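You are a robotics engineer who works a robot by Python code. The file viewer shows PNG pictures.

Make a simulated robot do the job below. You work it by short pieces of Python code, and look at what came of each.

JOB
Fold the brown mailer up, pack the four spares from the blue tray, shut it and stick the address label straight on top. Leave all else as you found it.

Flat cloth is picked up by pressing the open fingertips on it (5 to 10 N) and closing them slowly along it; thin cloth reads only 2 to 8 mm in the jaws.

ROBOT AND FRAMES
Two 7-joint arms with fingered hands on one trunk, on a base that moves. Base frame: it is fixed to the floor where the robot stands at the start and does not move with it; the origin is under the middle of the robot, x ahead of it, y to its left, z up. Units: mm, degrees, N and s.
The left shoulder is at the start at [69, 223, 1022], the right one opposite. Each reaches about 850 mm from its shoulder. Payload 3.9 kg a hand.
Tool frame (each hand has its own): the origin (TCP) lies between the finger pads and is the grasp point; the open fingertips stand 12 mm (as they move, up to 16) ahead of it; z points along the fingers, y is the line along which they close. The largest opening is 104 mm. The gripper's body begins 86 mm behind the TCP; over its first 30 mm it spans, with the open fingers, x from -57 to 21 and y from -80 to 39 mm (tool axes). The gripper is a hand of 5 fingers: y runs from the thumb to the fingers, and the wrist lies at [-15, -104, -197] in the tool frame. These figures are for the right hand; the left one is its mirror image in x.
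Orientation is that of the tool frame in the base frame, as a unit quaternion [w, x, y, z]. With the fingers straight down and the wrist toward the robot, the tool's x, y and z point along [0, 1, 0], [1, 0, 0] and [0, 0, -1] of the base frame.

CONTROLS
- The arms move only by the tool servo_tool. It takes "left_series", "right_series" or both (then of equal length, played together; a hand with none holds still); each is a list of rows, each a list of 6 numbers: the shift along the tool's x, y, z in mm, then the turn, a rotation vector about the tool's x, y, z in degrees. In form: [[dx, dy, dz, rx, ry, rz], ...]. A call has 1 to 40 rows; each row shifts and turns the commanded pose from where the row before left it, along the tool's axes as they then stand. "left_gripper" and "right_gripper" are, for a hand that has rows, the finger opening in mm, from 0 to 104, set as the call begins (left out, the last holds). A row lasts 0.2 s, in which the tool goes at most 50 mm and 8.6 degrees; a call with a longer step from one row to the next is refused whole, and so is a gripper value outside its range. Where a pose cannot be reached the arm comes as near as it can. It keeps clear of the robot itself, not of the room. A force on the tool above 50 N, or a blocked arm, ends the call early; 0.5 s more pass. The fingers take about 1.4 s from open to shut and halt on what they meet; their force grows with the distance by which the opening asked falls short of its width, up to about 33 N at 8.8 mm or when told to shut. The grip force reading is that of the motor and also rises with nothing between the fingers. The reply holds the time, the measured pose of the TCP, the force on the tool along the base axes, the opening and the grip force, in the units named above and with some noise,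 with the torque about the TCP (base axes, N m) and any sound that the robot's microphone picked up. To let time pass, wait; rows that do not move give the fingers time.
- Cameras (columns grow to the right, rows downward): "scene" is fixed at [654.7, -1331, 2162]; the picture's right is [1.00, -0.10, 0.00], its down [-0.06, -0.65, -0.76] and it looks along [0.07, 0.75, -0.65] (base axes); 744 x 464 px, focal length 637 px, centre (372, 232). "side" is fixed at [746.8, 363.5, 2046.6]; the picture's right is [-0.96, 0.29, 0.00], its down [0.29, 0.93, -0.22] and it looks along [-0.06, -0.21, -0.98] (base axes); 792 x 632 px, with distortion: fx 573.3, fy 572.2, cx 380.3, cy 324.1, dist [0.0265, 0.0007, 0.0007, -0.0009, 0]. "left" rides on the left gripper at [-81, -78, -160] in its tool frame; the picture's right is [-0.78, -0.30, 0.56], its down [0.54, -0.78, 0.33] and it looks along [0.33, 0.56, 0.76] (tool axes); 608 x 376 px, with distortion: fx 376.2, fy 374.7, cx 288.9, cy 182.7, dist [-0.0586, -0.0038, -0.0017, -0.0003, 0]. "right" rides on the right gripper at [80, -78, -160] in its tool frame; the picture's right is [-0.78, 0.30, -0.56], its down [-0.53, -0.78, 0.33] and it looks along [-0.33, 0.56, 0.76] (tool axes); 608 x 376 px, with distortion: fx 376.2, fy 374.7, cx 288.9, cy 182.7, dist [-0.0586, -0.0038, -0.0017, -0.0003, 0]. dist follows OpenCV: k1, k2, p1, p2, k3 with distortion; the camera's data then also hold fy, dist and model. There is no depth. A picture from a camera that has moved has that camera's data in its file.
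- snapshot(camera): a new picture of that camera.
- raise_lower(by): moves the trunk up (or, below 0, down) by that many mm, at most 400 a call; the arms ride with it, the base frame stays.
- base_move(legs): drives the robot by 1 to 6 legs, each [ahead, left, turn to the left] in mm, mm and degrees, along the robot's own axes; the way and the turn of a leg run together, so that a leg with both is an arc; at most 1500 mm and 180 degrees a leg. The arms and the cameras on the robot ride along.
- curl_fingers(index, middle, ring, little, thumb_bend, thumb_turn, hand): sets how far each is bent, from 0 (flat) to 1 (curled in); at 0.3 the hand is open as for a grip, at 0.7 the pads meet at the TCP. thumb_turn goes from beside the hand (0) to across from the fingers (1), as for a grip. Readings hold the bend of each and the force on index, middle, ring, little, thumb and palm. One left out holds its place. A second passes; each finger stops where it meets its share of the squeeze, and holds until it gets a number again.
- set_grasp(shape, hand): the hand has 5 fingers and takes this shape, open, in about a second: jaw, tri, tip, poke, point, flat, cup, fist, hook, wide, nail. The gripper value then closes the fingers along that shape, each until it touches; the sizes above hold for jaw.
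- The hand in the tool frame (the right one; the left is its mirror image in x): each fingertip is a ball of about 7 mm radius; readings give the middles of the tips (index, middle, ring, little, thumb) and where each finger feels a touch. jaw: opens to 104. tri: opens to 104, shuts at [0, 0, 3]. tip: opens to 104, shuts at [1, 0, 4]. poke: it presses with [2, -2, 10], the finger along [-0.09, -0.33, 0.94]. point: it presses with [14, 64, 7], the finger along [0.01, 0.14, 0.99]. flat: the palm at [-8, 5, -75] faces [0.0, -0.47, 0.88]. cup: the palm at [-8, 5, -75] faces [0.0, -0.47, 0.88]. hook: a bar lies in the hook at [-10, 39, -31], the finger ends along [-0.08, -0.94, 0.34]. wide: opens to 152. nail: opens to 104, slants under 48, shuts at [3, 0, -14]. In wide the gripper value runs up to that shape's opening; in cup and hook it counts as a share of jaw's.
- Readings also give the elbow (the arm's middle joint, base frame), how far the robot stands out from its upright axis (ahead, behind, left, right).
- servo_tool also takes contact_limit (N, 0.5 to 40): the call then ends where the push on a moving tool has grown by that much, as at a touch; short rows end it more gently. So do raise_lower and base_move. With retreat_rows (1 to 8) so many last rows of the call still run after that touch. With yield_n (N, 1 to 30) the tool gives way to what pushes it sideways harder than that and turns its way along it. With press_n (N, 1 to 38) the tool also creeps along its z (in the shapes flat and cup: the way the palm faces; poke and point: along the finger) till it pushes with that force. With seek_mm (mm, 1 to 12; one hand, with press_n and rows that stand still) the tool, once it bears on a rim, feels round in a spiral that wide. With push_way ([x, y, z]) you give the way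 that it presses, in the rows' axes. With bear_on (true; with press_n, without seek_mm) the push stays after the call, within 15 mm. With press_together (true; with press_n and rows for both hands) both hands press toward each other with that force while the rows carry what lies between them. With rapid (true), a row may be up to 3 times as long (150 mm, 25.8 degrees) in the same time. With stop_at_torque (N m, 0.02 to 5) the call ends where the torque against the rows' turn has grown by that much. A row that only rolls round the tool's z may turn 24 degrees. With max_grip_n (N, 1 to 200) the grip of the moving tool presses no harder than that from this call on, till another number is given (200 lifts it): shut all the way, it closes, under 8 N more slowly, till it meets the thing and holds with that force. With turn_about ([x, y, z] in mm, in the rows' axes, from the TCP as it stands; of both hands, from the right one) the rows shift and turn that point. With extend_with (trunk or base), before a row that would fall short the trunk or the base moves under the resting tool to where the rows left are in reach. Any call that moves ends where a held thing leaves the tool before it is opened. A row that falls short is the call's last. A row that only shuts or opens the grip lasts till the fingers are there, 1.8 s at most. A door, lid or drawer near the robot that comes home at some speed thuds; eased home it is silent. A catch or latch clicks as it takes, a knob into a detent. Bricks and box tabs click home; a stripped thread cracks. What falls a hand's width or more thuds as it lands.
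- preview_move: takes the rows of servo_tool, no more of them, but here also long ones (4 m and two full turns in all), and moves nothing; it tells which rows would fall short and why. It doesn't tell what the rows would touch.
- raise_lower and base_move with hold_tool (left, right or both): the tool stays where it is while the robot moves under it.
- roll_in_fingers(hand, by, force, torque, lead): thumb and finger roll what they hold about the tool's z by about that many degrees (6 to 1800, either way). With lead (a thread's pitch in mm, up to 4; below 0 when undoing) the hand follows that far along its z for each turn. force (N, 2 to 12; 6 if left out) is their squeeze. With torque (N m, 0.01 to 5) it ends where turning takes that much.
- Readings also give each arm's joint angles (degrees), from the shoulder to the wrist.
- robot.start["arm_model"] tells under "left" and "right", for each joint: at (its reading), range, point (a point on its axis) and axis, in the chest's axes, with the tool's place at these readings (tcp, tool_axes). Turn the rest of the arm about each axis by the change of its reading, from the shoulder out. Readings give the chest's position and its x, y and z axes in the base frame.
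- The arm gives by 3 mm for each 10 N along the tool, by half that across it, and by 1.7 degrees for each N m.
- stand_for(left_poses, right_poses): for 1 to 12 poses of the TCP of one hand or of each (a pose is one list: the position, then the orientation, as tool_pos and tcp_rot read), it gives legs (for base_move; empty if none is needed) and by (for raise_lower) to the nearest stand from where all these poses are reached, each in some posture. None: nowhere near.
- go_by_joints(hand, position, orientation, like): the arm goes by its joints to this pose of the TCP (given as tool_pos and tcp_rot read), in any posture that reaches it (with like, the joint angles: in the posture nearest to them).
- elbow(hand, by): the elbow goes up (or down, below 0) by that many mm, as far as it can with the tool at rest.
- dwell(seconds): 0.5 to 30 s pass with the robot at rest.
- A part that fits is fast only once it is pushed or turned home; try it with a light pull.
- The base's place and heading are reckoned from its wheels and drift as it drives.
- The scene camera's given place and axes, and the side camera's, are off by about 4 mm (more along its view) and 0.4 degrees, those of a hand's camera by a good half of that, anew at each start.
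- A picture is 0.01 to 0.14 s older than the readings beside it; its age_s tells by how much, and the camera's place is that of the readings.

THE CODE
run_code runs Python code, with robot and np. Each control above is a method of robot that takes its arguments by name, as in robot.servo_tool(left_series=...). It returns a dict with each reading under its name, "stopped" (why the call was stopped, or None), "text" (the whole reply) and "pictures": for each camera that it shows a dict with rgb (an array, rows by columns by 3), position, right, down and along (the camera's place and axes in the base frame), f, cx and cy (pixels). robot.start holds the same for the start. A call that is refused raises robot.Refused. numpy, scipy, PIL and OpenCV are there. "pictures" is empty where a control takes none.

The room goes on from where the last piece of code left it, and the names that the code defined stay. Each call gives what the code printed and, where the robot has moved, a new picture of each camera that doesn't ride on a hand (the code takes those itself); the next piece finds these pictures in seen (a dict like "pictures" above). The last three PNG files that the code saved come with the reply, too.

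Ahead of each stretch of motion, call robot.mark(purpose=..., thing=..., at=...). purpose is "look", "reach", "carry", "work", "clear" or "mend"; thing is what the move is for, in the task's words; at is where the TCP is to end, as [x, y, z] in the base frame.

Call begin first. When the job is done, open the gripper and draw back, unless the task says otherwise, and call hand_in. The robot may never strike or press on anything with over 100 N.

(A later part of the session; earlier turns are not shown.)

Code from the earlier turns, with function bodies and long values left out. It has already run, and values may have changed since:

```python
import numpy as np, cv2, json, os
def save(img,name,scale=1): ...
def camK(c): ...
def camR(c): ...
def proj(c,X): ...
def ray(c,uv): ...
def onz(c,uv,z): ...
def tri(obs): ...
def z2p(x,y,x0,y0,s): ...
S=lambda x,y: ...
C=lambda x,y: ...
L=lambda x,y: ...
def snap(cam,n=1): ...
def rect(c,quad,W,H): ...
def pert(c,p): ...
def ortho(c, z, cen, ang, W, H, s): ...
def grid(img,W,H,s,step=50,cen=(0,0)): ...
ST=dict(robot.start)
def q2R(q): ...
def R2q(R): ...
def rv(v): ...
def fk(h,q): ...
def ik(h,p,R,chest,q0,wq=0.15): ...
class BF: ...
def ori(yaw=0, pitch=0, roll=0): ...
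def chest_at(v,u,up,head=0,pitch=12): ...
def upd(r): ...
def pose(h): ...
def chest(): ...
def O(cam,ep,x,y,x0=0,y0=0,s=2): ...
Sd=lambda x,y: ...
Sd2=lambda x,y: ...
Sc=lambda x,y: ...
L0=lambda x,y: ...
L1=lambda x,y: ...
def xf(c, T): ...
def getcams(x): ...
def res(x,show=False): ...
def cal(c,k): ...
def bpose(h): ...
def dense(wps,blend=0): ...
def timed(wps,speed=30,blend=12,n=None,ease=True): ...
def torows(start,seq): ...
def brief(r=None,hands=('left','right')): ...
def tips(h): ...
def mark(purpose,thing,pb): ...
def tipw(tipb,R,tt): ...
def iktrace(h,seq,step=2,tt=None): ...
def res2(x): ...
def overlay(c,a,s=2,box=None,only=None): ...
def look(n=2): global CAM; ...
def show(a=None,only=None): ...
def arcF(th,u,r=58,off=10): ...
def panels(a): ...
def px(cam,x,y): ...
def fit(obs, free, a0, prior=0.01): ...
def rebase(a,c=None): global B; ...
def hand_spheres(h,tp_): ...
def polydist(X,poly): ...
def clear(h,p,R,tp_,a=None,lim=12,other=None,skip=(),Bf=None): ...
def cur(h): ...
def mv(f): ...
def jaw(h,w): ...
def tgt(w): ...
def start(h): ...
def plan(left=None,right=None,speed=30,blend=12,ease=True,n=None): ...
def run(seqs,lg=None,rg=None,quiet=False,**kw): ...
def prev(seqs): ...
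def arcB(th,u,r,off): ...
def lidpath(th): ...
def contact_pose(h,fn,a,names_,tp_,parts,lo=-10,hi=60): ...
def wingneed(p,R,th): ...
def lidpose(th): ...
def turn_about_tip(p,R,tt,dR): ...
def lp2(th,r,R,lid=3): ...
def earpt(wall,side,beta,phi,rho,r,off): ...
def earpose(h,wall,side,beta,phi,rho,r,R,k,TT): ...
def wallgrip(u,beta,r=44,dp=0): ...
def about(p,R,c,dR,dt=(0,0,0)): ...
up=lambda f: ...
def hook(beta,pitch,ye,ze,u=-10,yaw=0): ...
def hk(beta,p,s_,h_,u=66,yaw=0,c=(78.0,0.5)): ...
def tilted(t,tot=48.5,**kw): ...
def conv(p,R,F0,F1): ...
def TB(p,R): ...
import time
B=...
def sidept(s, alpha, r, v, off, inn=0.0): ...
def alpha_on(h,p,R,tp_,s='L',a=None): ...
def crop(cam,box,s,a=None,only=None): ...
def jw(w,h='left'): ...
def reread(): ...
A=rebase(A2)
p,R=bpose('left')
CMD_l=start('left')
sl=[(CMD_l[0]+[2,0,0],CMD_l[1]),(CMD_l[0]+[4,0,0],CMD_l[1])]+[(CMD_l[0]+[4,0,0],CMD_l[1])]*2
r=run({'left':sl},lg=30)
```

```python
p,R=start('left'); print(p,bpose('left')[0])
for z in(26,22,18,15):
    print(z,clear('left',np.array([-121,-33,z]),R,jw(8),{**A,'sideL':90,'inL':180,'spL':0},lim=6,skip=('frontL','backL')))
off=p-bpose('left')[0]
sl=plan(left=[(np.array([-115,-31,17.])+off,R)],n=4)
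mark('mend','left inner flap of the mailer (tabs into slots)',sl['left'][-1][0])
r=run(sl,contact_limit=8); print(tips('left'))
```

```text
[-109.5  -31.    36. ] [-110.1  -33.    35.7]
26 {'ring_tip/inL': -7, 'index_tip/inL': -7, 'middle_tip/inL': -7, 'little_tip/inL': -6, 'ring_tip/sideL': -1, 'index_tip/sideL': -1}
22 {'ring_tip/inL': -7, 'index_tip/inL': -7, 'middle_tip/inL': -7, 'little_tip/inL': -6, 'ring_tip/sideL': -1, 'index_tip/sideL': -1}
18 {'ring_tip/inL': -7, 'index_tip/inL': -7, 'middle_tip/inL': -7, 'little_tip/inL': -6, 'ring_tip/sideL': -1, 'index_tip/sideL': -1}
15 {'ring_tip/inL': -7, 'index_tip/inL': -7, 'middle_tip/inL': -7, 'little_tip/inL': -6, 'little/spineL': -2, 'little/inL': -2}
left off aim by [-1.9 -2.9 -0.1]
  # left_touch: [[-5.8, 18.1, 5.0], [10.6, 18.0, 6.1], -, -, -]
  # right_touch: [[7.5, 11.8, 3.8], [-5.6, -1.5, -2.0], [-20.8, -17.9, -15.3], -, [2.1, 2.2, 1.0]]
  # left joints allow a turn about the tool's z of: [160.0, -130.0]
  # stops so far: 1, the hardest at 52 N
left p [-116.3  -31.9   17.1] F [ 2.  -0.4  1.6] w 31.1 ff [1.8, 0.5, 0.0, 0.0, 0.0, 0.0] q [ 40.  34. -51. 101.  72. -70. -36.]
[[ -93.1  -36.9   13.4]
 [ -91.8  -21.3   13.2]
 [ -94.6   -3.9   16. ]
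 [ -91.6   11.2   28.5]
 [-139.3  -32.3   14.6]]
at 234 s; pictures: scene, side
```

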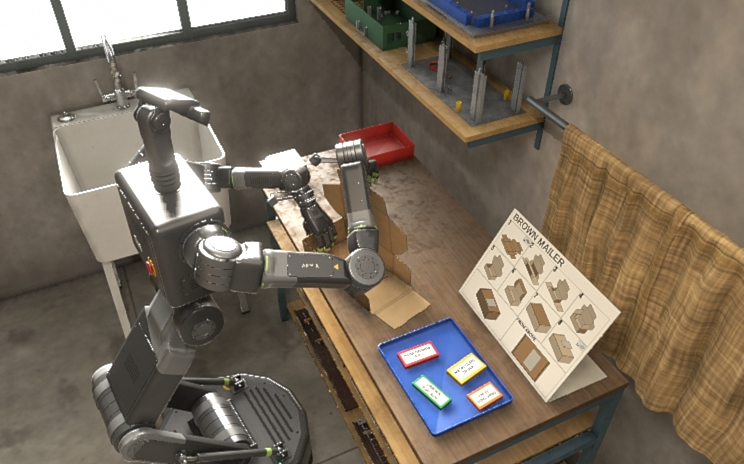

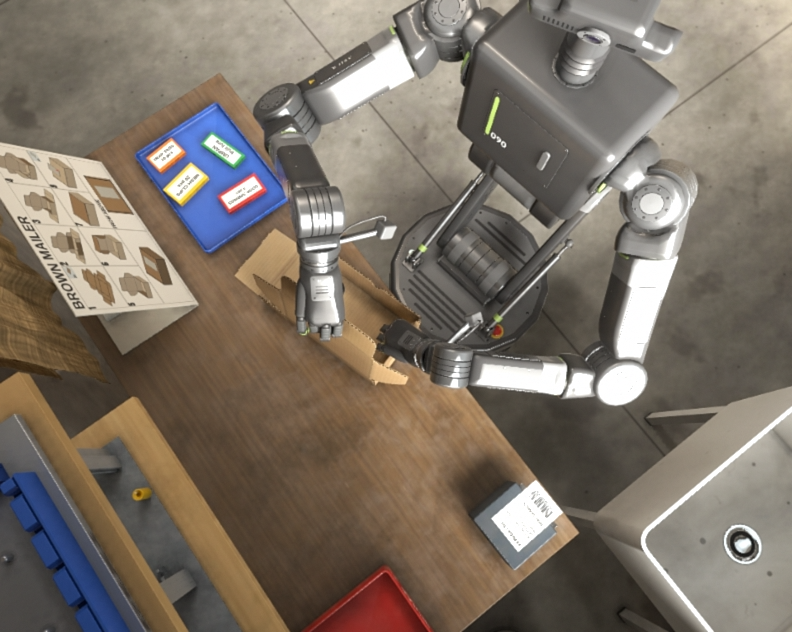

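```python
p,R=start('left')
r=run({'left':[(p+[-1,0,0],R)]*8},lg=0,max_grip_n=200); brief(None,['right']); print(np.array(ST['left_fingertips']),ST['left_finger_force'],ST['left_bend'])
time.sleep(0.2); look(4)
save(crop('right',(40,130,170,240),9),'a.png')
save(crop('left',(250,110,420,290),6),'b.png')
```

```text
left off aim by [-2.7 -2.5 -0.7]
  # left_mean force: [-0.99, 2.34, -0.15]
  # left_touch: [[-5.8, 13.7, 3.3], [11.0, 13.7, 2.8], [26.3, 11.9, -1.1], -, [0.3, 3.9, 0.4]]
  # right_mean force: [1.51, -1.66, 3.68]
  # right_touch: [[7.7, 11.1, 4.1], [-6.5, -1.7, -1.6], [-21.2, -17.9, -15.1], -, [1.9, 2.4, 1.7]]
  # left joints allow a turn about the tool's z of: [160.0, -130.0]
  # stops so far: 1, the hardest at 52 N
left p [-118.1  -31.5   16.5] F [-2.7  0.8  0.3] w 14.6 ff [12.5, 7.1, 1.9, 0.1, 24.1, 0.1] q [ 40.  34. -51. 101.  72. -70. -36.]
right p [ -6.4  60.3 255.4] F [2.2 0.2 4. ] w 0.9 ff [16.6, 9.3, 11.5, 0.1, 36.5, 0.1] q [ 72.  24. -51. 100.  61. -86.  10.]
[[ -5.6  17.9   3.2]
 [ 11.2  17.5   3.1]
 [ 27.   17.2  -0.7]
 [ 41.5  18.1 -11.2]
 [ -0.6  -0.1   0.2]] 33.2 [0.63, 0.63, 0.64, 0.64, 0.73, 1.0]
at 237 s; pictures: scene, side, a.png, b.png
```

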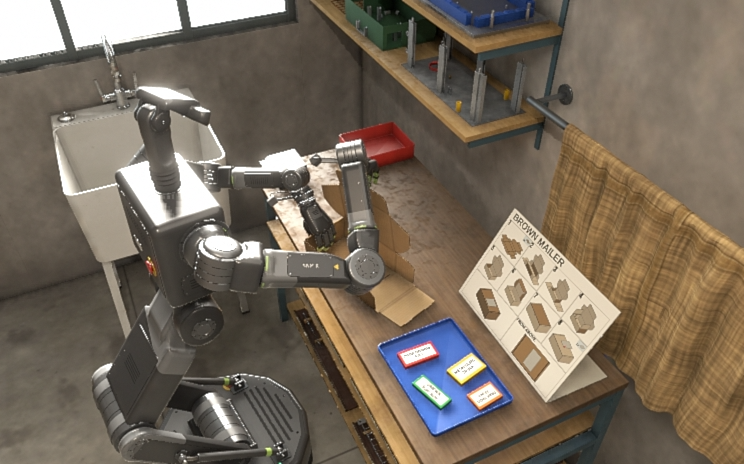

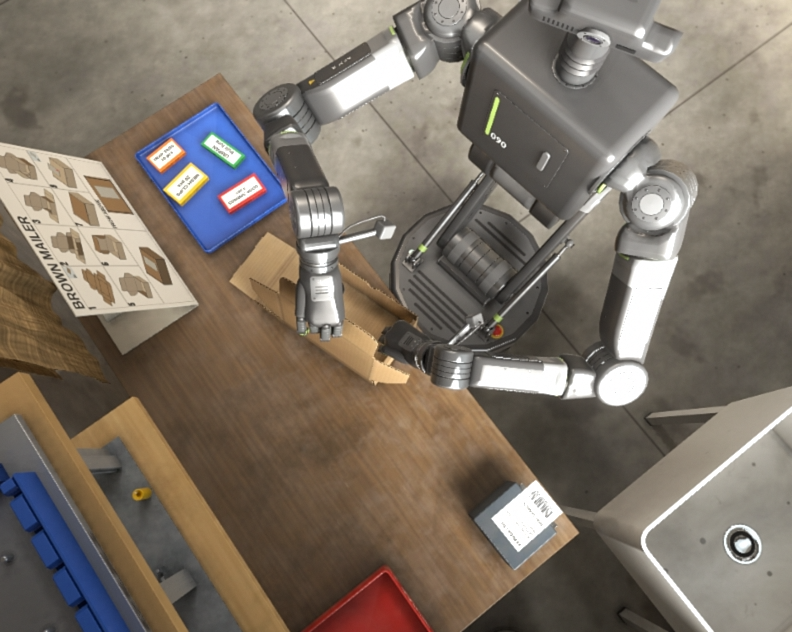

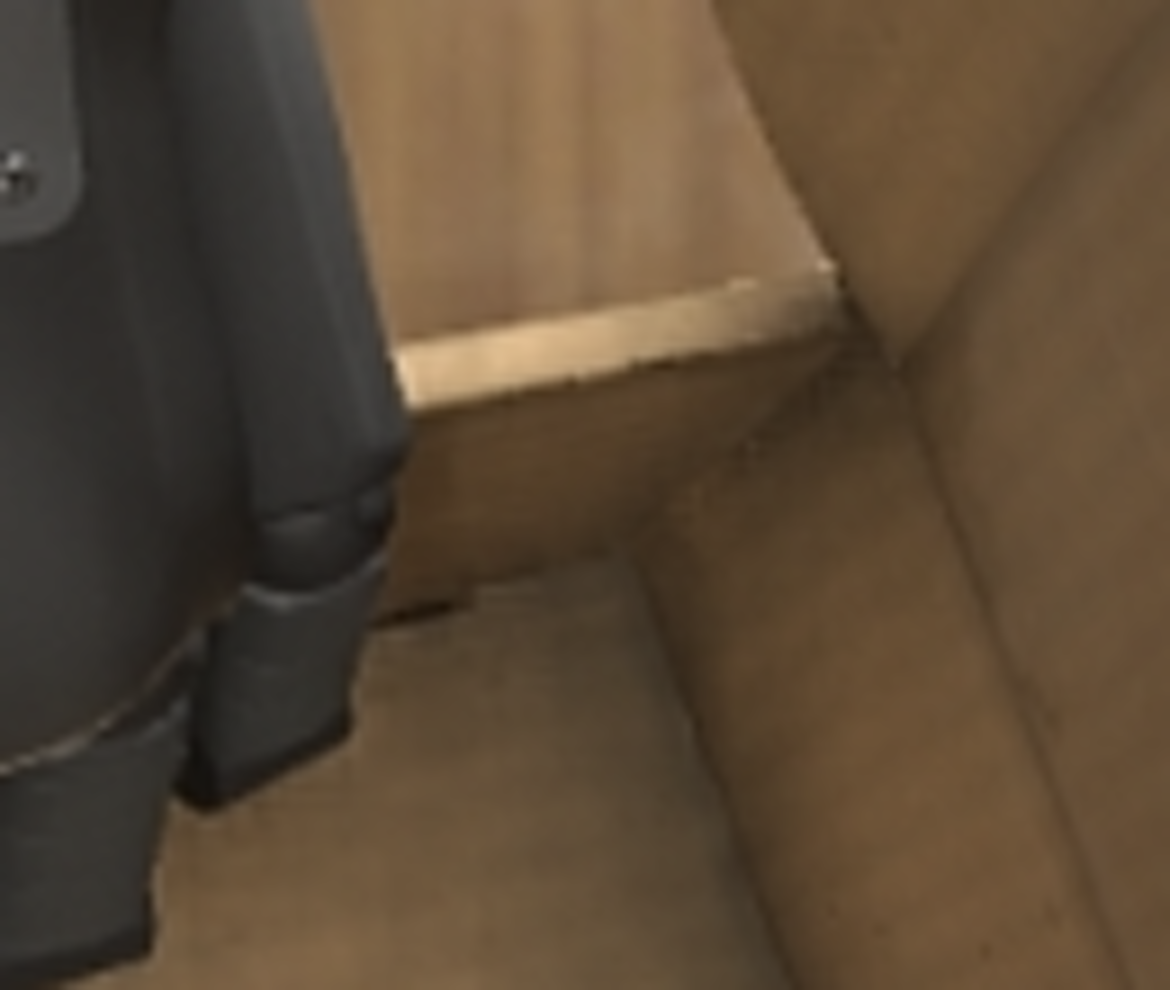

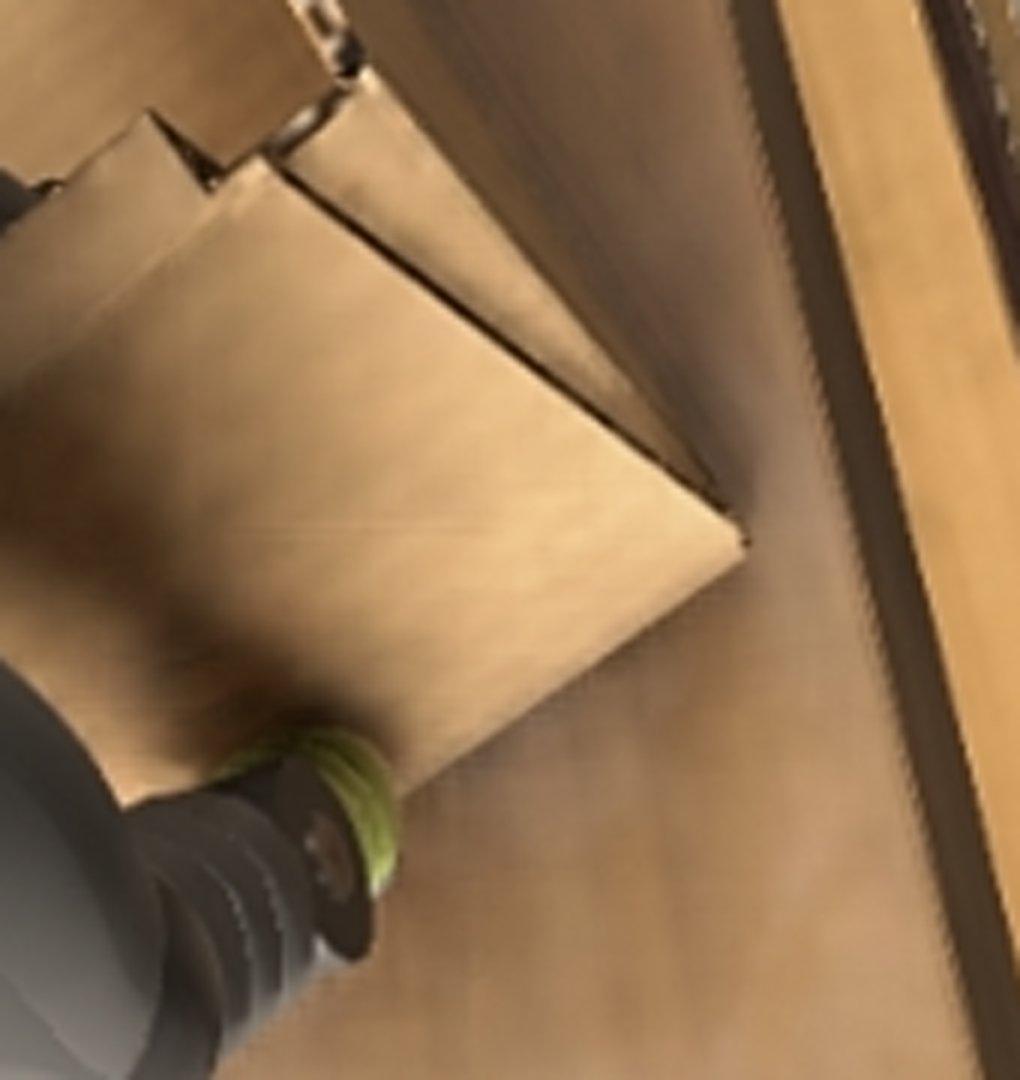

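```python
look(8)
A2={**A,'yaw':7,'du':3,'dv':12,'sideL':90,'inL':180,'spL':0,'front':83,'lid':10}
show(None)
```

```text
at 237 s; pictures: a.png, b.png, c.png
```

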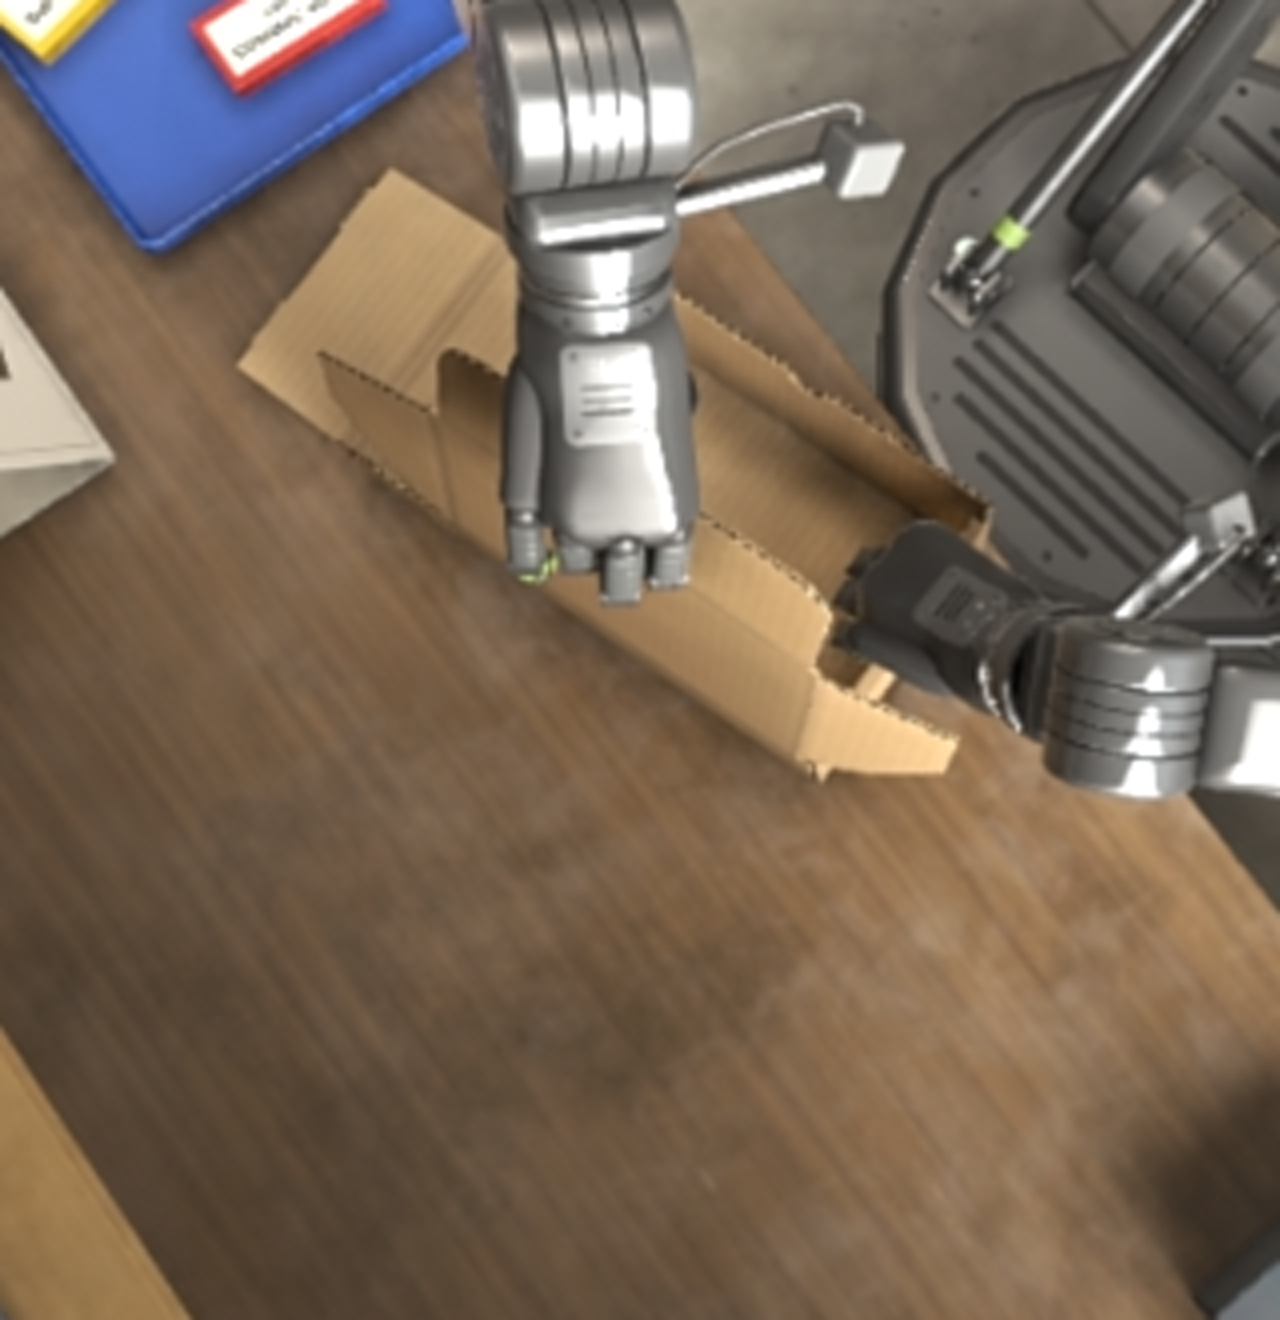

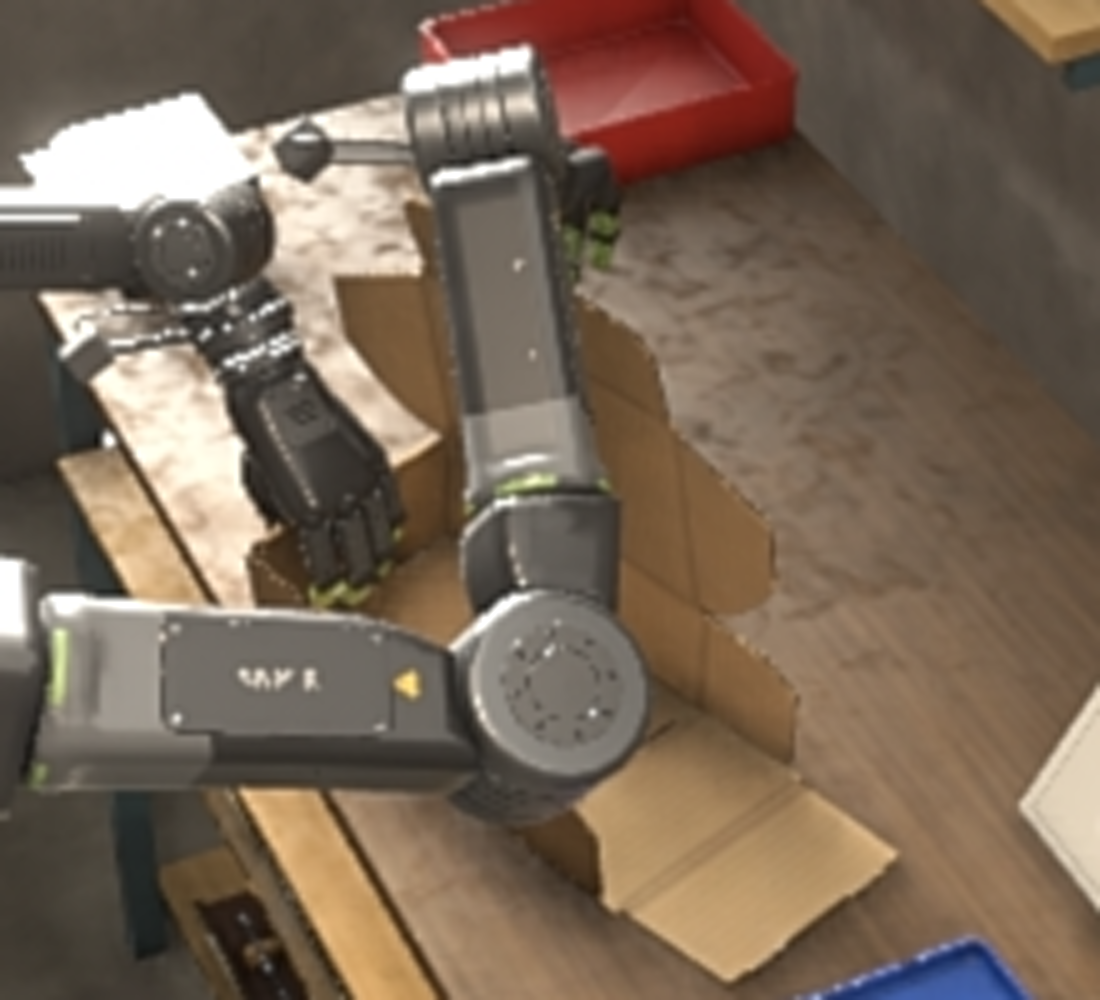

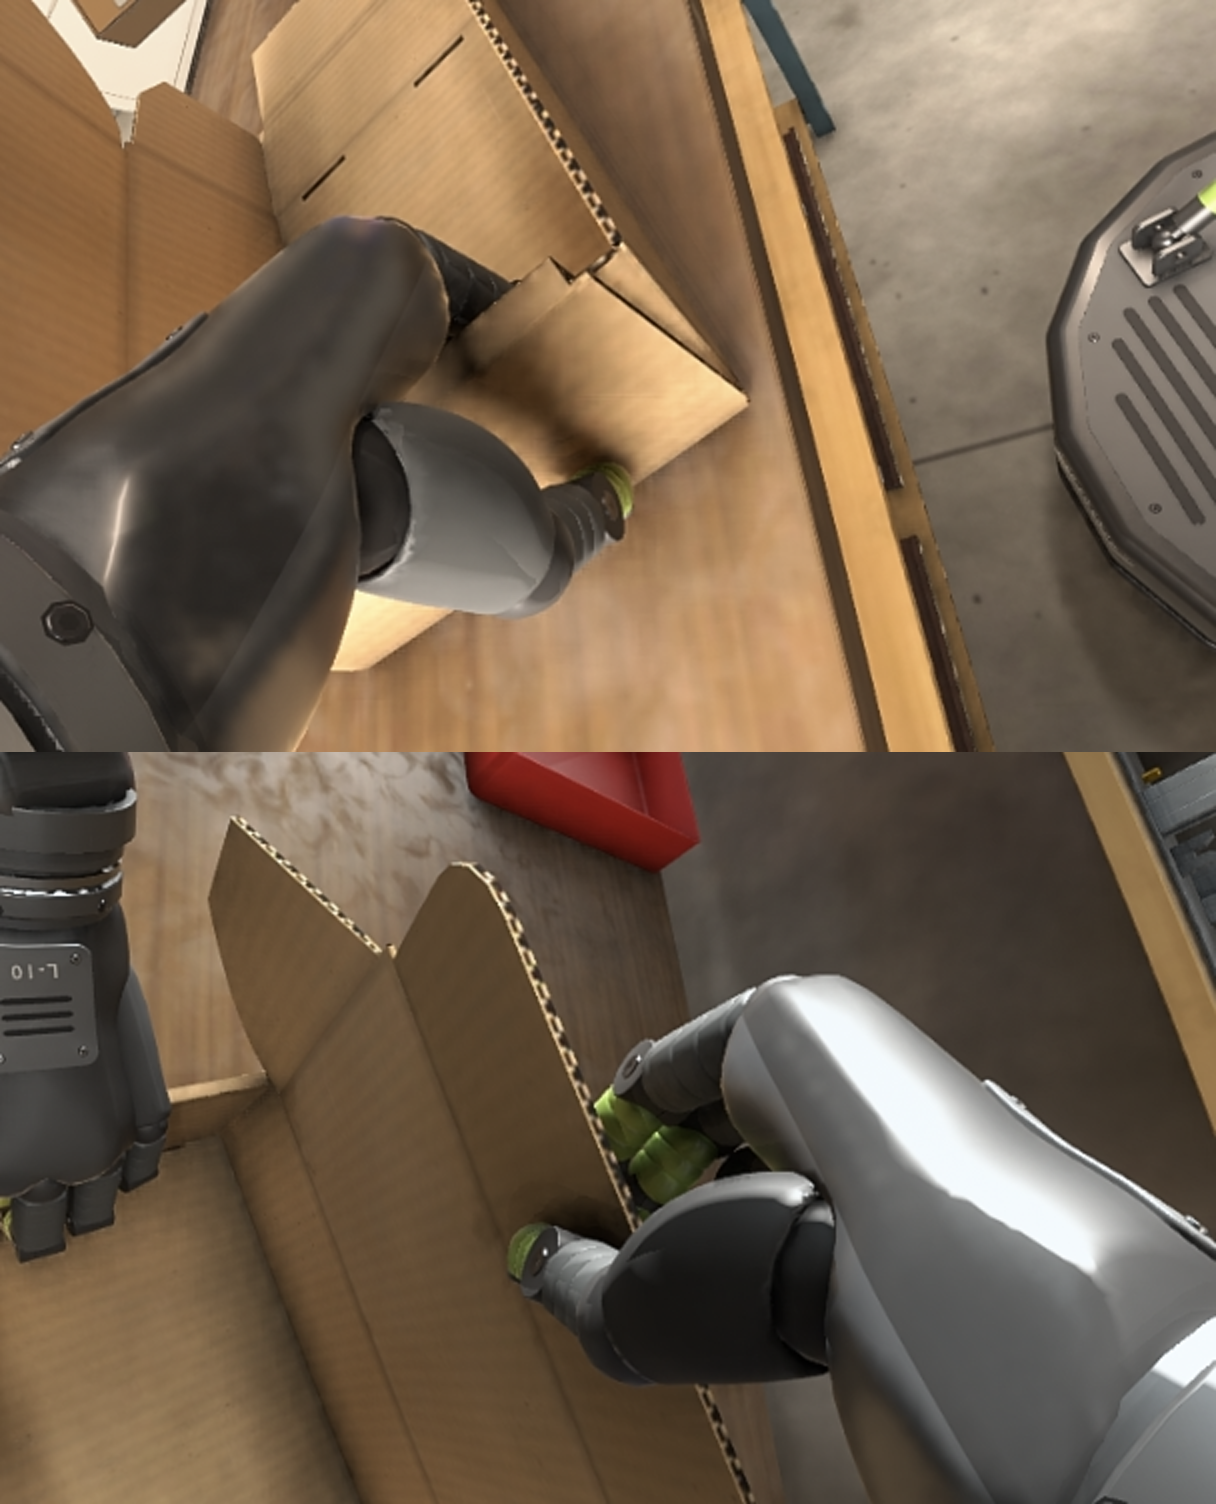

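```python
obs=[('side','inR',2,238,367),('side','inR',1,391,168),('scene','inR',2,899,856),('scene','inR',1,730,982),('left','slots',2,324,178),('left','slots',1,439,62),('left','inR',2,252,55),('side','front',3,990,505),('left','front',3,615,243),('right','lid',3,391,948),('right','wingL',5,234,818),('right','slots',3,165,1150),('side','wingR',5,318,352),('left','back',2,128,146)]
A2=fit(obs,['du','dv','yaw','front','back','lid','wingL'],A2)
A=rebase(A2)
for k in('left','right'): print(k,B.l(CAM[k]['position']))
save(crop('left',(255,105,325,165),16),'a.png')
save(crop('right',(75,150,145,205),16),'b.png')
save(np.hstack([crop('left',(255,105,385,215),5,A),crop('right',(60,130,160,240),5,A)]),'c.png')
```

```text
{'front': 83.5, 'du': 4.2, 'dv': 12.6, 'yaw': 4.7, 'back': 88.5, 'lid': 10.3, 'frontL': 90, 'frontR': 0, 'rx': 0, 'dz': 0, 'wingL': 16.8, 'backL': 90, 'ry': 0, 'sideL': 90, 'sideR': 0, 'inL': 180, 'spL': 0}
res [0.8 1.1 1.  1.3 2.7 3.6 4.  0.5 2.  1.5 1.1 6.1 0.7 1. ]
frame [729.2  91.8 823.7] 38.8
left [-211.6 -108.   182.7]
right [-27.3 -76.9 401.8]
at 237 s; pictures: a.png, b.png, c.png
```

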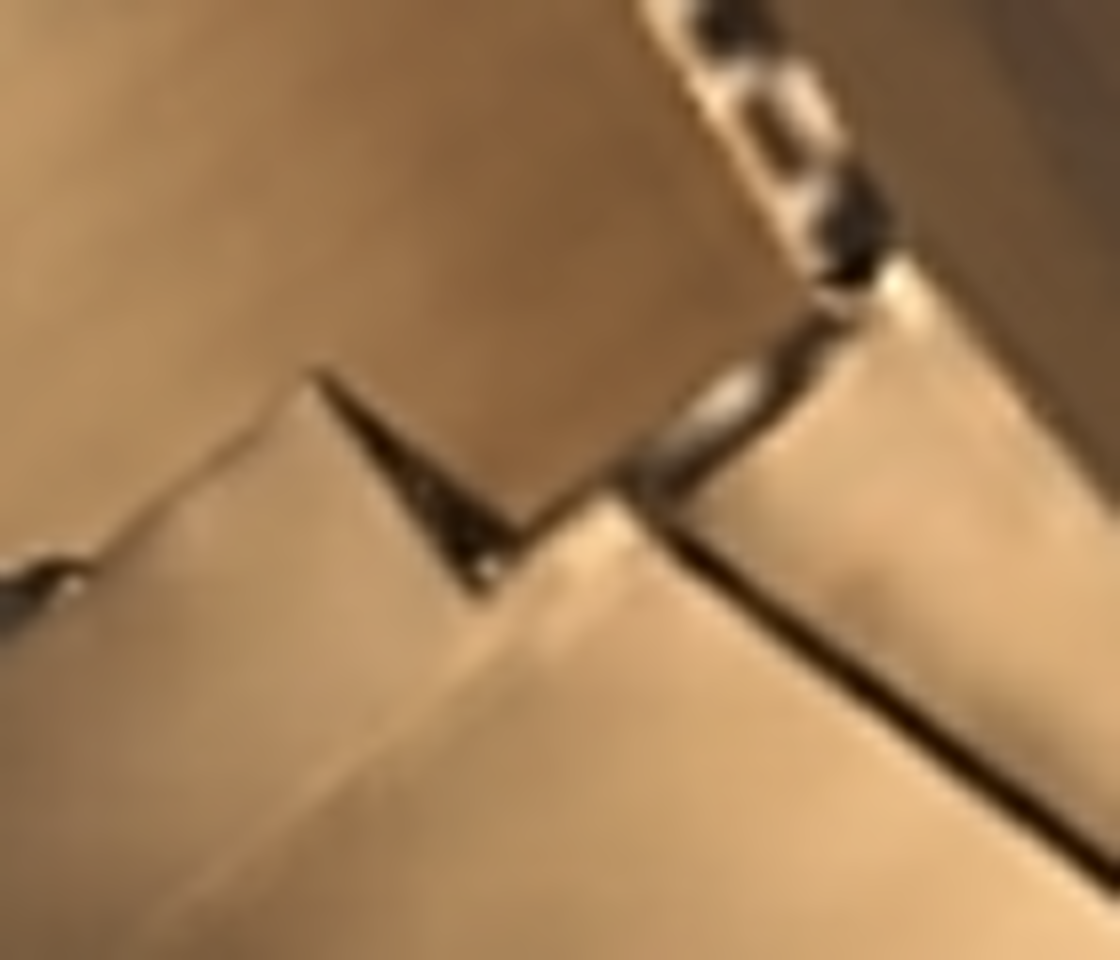

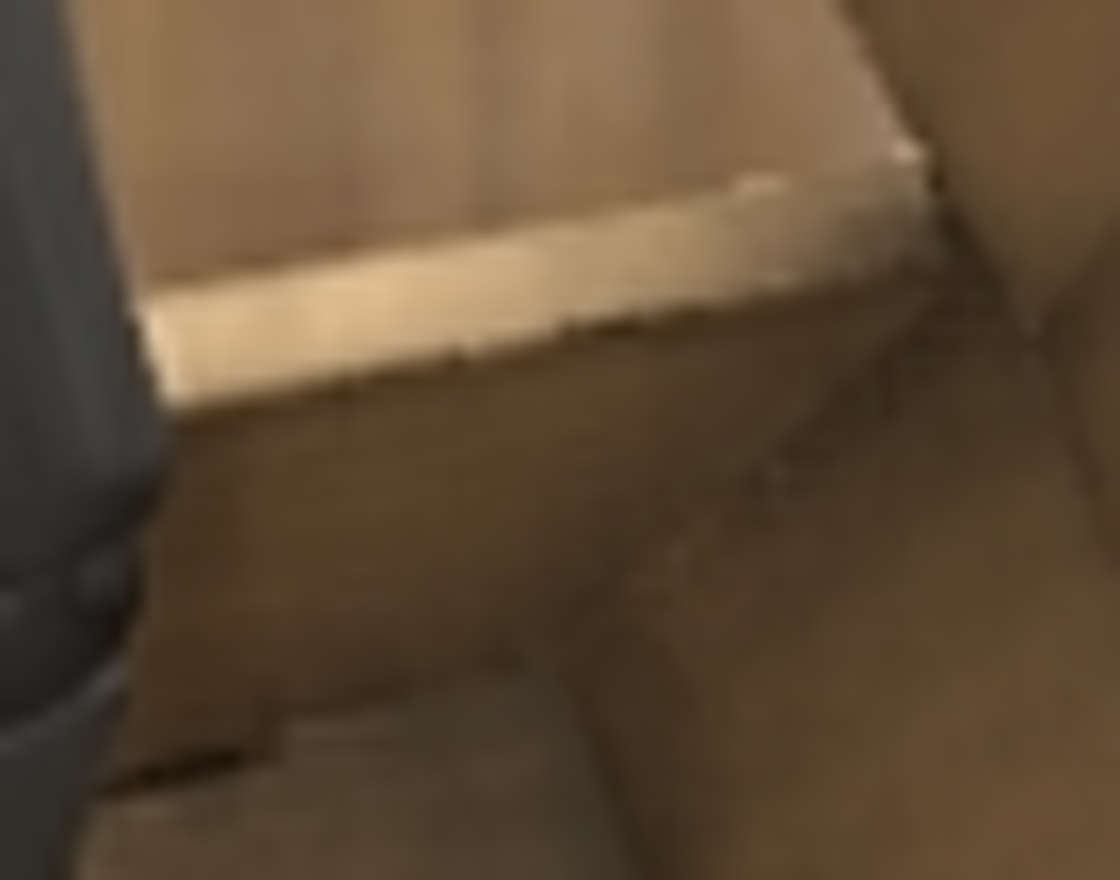

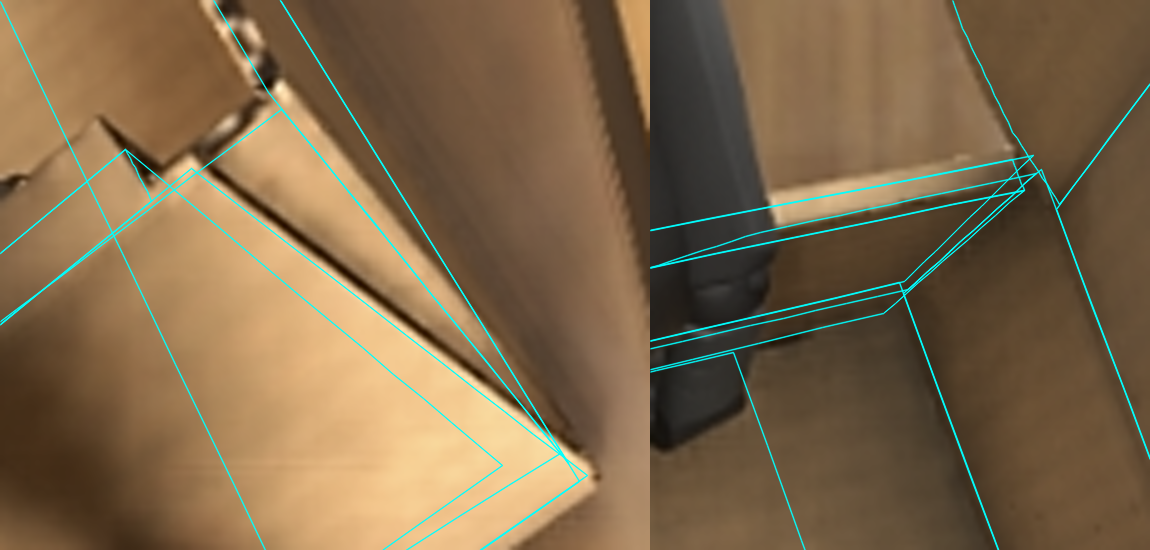

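```python
p0,R0=start('left'); pm,Rm=bpose('left')
c=pm+Rm@np.array([0.3,3.9,0.4])
wl=[about(p0,R0,c,rv([0,a,0]),(0,0,-d)) for a,d in((3,0.6),(6,1.2),(9,1.6),(12,1.8),(15,2))]
for p,R in wl[-1:]: print(p,clear('left',p,R,np.array(ST['left_fingertips']),A,skip=('inL','sideL','frontL','backL'),other=cur('right')))
wl+=[wl[-1]]*2
if prev({'left':wl}):
    mark('mend','left inner flap of the mailer (tabs into slots)',wl[-1][0])
    r=run({'left':wl}); brief(None,['right']); print(np.array(ST['left_fingertips']),tips('left'))
    time.sleep(0.2); look(6)
    save(crop('right',(40,130,170,240),9),'a.png')
    save(crop('left',(200,60,420,290),5,A),'b.png')
```

```text
[-122.3  -31.6   15.5] {'index_tip/base': -1, 'middle_tip/base': -1, 'ring_tip/base': 2, 'index_tip/table': 3, 'middle_tip/table': 3, 'thumb_tip/base': 7}
every row is in reach
left off aim by [-3.2 -1.9  1.7]
  # left_mean force: [-2.12, 1.17, 0.14]
  # left_touch: [[-6.3, 12.8, 3.2], [11.6, 11.9, 4.1], [26.5, 9.7, 0.1], -, [-1.6, 1.6, -0.2]]
  # right_mean force: [1.87, -2.02, 3.46]
  # right_touch: [[7.6, 12.0, 4.6], [-6.2, -1.6, -2.3], [-21.3, -17.8, -14.9], -, [2.4, 2.0, 1.3]]
  # left joints allow a turn about the tool's z of: [150.0, -100.0]
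  # stops so far: 1, the hardest at 52 N
left p [-125.4  -33.5   17.2] F [-2.6 -2.1 -0.1] w 13.7 ff [13.0, 7.3, 2.3, 0.1, 24.7, 0.0] q [ 48.  28. -58.  99.  64. -82. -27.]
right p [ -7.1  47.  255.7] F [ 2.1 -0.6  3.5] w 0.9 ff [17.8, 9.4, 9.7, 0.1, 36.0, 0.1] q [ 72.  24. -51. 100.  61. -86.  10.]
[[ -6.   17.3   1.9]
 [ 11.1  16.4   3. ]
 [ 27.1  15.2  -1.2]
 [ 41.5  18.1 -11.2]
 [ -0.9  -3.5   0.8]] [[-109.6  -40.6   11. ]
 [-109.7  -23.5    9.9]
 [-108.8   -7.4   14. ]
 [-102.5    6.8   22.7]
 [-129.1  -34.2   17.4]]
at 239 s; pictures: scene, side, a.png, b.png
```

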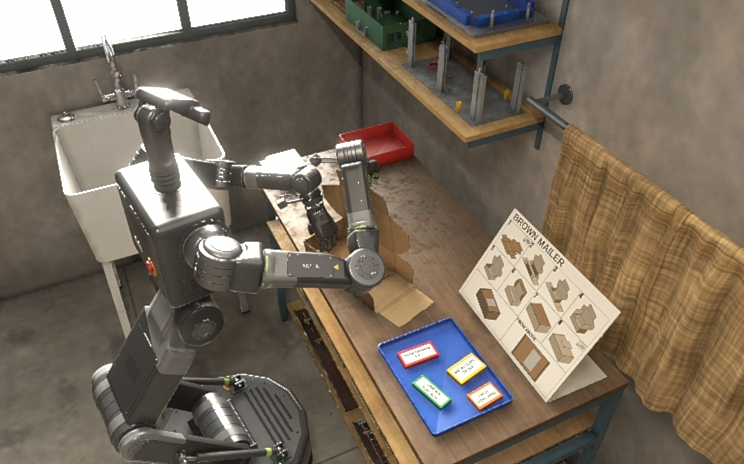

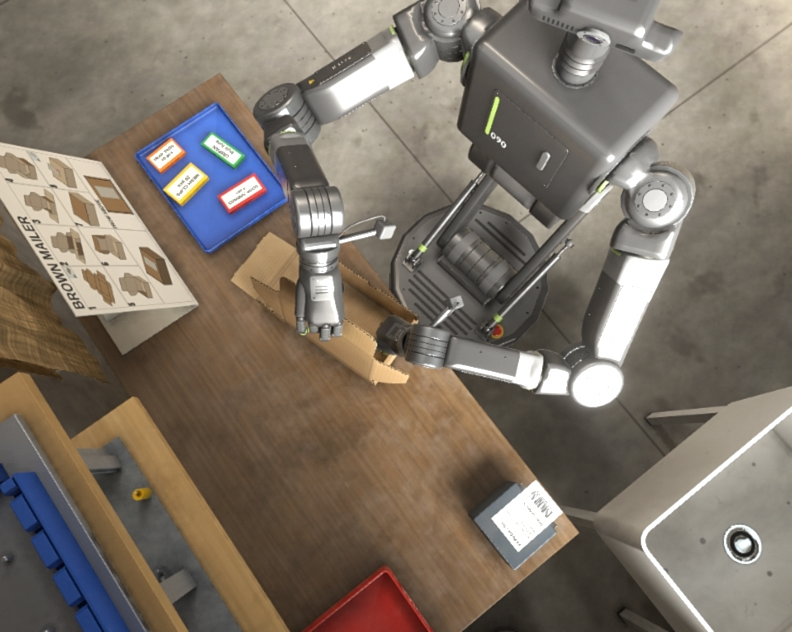

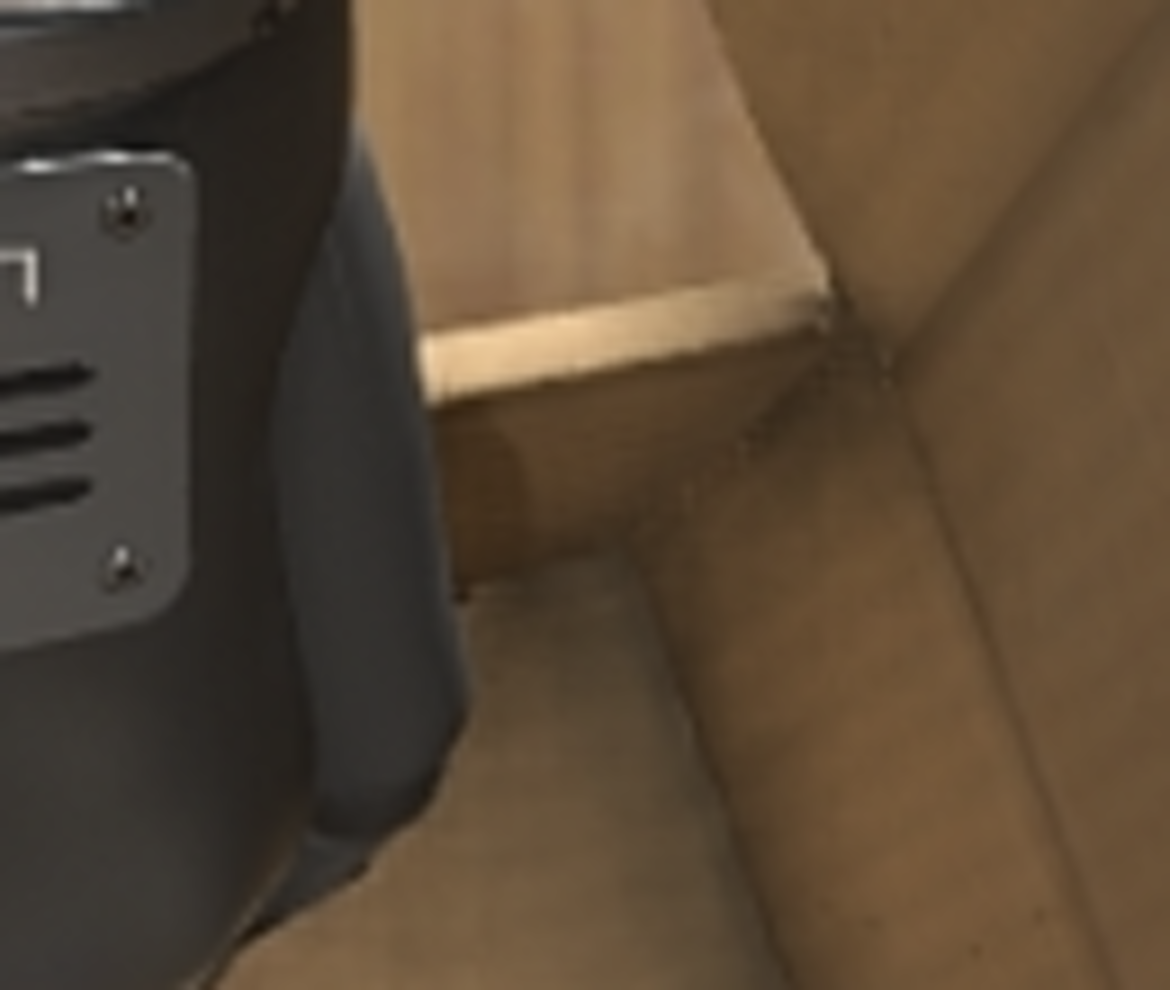

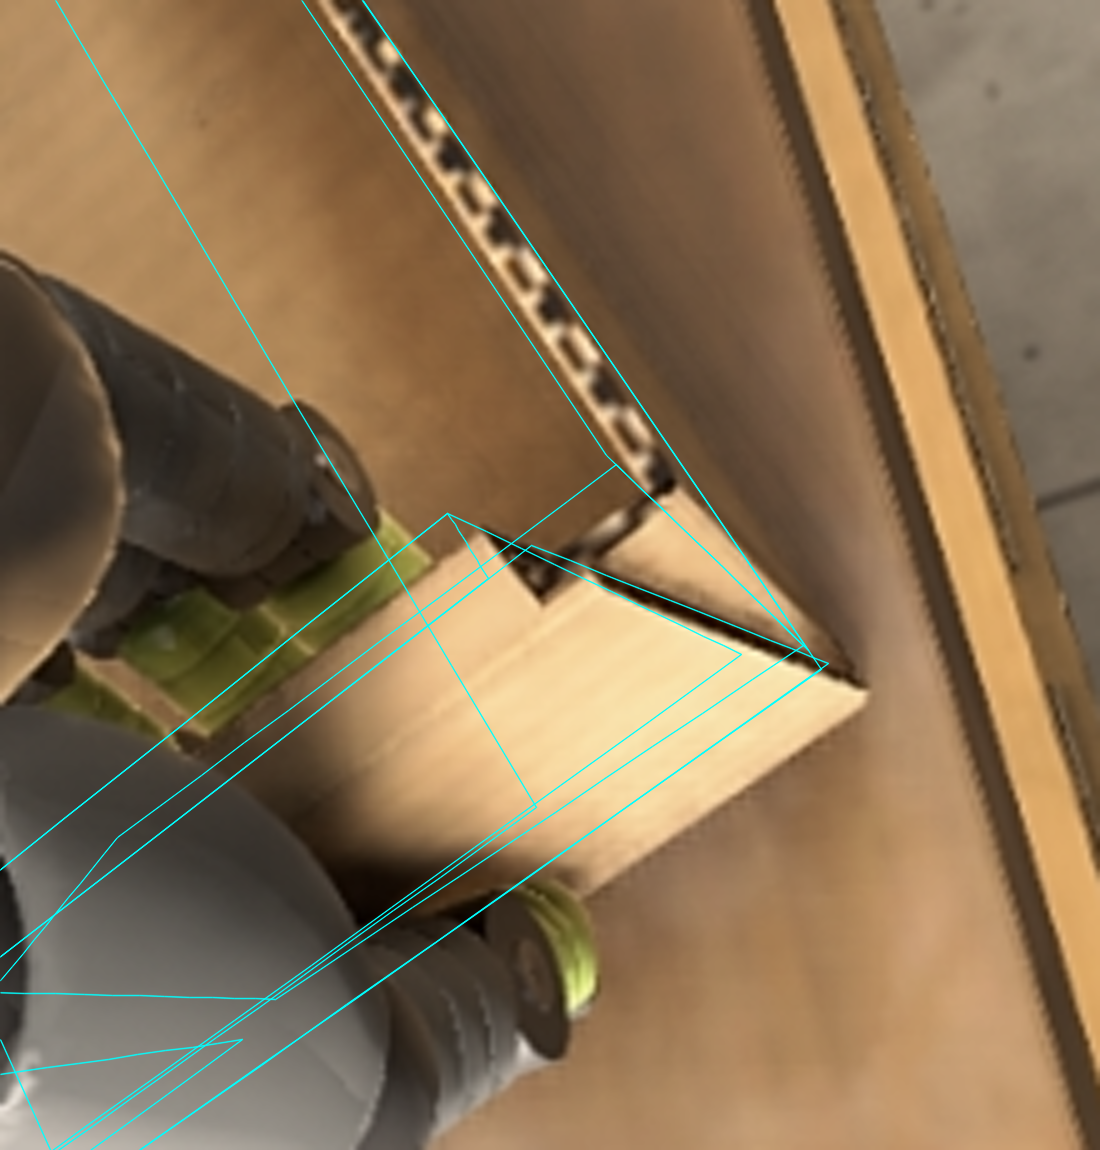

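```python
obs=[('left','sideL',0,(865/5+200)*2,(692/5+60)*2)]
A['spL']=-30
qR=np.array(ST['right_joint angles']); JR0=jw(0,'right')
for yaw,pitch,roll in((25,45,0),(35,45,0),(35,45,-15),(35,45,15),(45,45,15),(45,50,25),(45,35,25),(55,45,25)):
    R=ori(yaw,pitch,roll)
    nm,C_,r_=hand_spheres('right',JR0); X=C_@R.T
    m=(X[:,2]+60-(R@JR0[0])[2])<80
    lead=np.where(m,X[:,1]+r_,-999); k=lead.argmax()
    p=np.array([-92,-79.5,58])-X[k]-[0,r_[k],0]
    q,ep,er,pts=ik('right',B.w(p),B.R@R,chest(),qR)
    print(yaw,pitch,roll,nm[k],np.round(p),np.round(q),round(ep),clear('right',p,R,JR0,{**A,'front':90},other=cur('left'),lim=15))
```

```text
25 45 0 ring_tip [-114. -105.   40.] [-16.  10. -37. 121.  -9. -19.   7.] 0 {'ring_tip/front': 0, 'ring/front': 0, 'little_tip/front': 3, 'middle/front': 3, 'middle_tip/front': 3, 'middle/frontL': 4}
35 45 0 little_tip [-127. -110.   42.] [ -9.  18. -41. 121.   8. -20.  -1.] 0 {'little_tip/front': 1, 'ring/front': 1, 'ring_tip/front': 2, 'little/front': 3, 'ring_tip/frontL': 3, 'ring/frontL': 3}
35 45 -15 ring_tip [-109. -106.   46.] [ -9.  20. -42. 122.  -2. -20.  -6.] 0 {'little_tip/front': 0, 'ring_tip/front': 1, 'ring/front': 2, 'middle/front': 7, 'middle/frontL': 7, 'middle/sideL': 7}
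35 45 15 ring [-116. -114.   37.] [ -9.  21. -38. 119.  24. -16.   1.] 0 {'ring/front': 1, 'ring_tip/front': 2, 'little_tip/front': 3, 'little/front': 3, 'middle/front': 7, 'middle_tip/front': 8}
45 45 15 little [-132. -120.   35.] [  3.  29. -48. 116.  38. -13.  -3.] 0 {'little/front': 1, 'little_tip/front': 2, 'ring_tip/front': 4, 'ring/front': 4, 'ring/frontL': 4, 'ring_tip/sideL': 4}
45 50 25 little [-136. -120.   45.] [  3.  29. -50. 114.  47.  -5.  -1.] 0 {'little/front': 1, 'little_tip/front': 2, 'ring/front': 3, 'ring/frontL': 3, 'ring_tip/sideL': 3, 'ring/sideL': 3}
45 35 25 little [-130. -127.   44.] [  9.  31. -48. 119.  42. -27.   9.] 0 {'ring/front': 0, 'little/front': 0, 'little_tip/front': 2, 'ring/frontL': 5, 'ring/sideL': 5, 'ring_tip/front': 6}
55 45 25 little [-136. -130.   36.] [ 28.  40. -74. 112.  54.   1.   7.] 0 {'little/front': 1, 'little_tip/front': 3, 'ring/front': 4, 'ring/sideL': 5, 'ring/frontL': 6, 'ring_tip/sideL': 8}
at 239 s; pictures: none, as the robot has not moved
```

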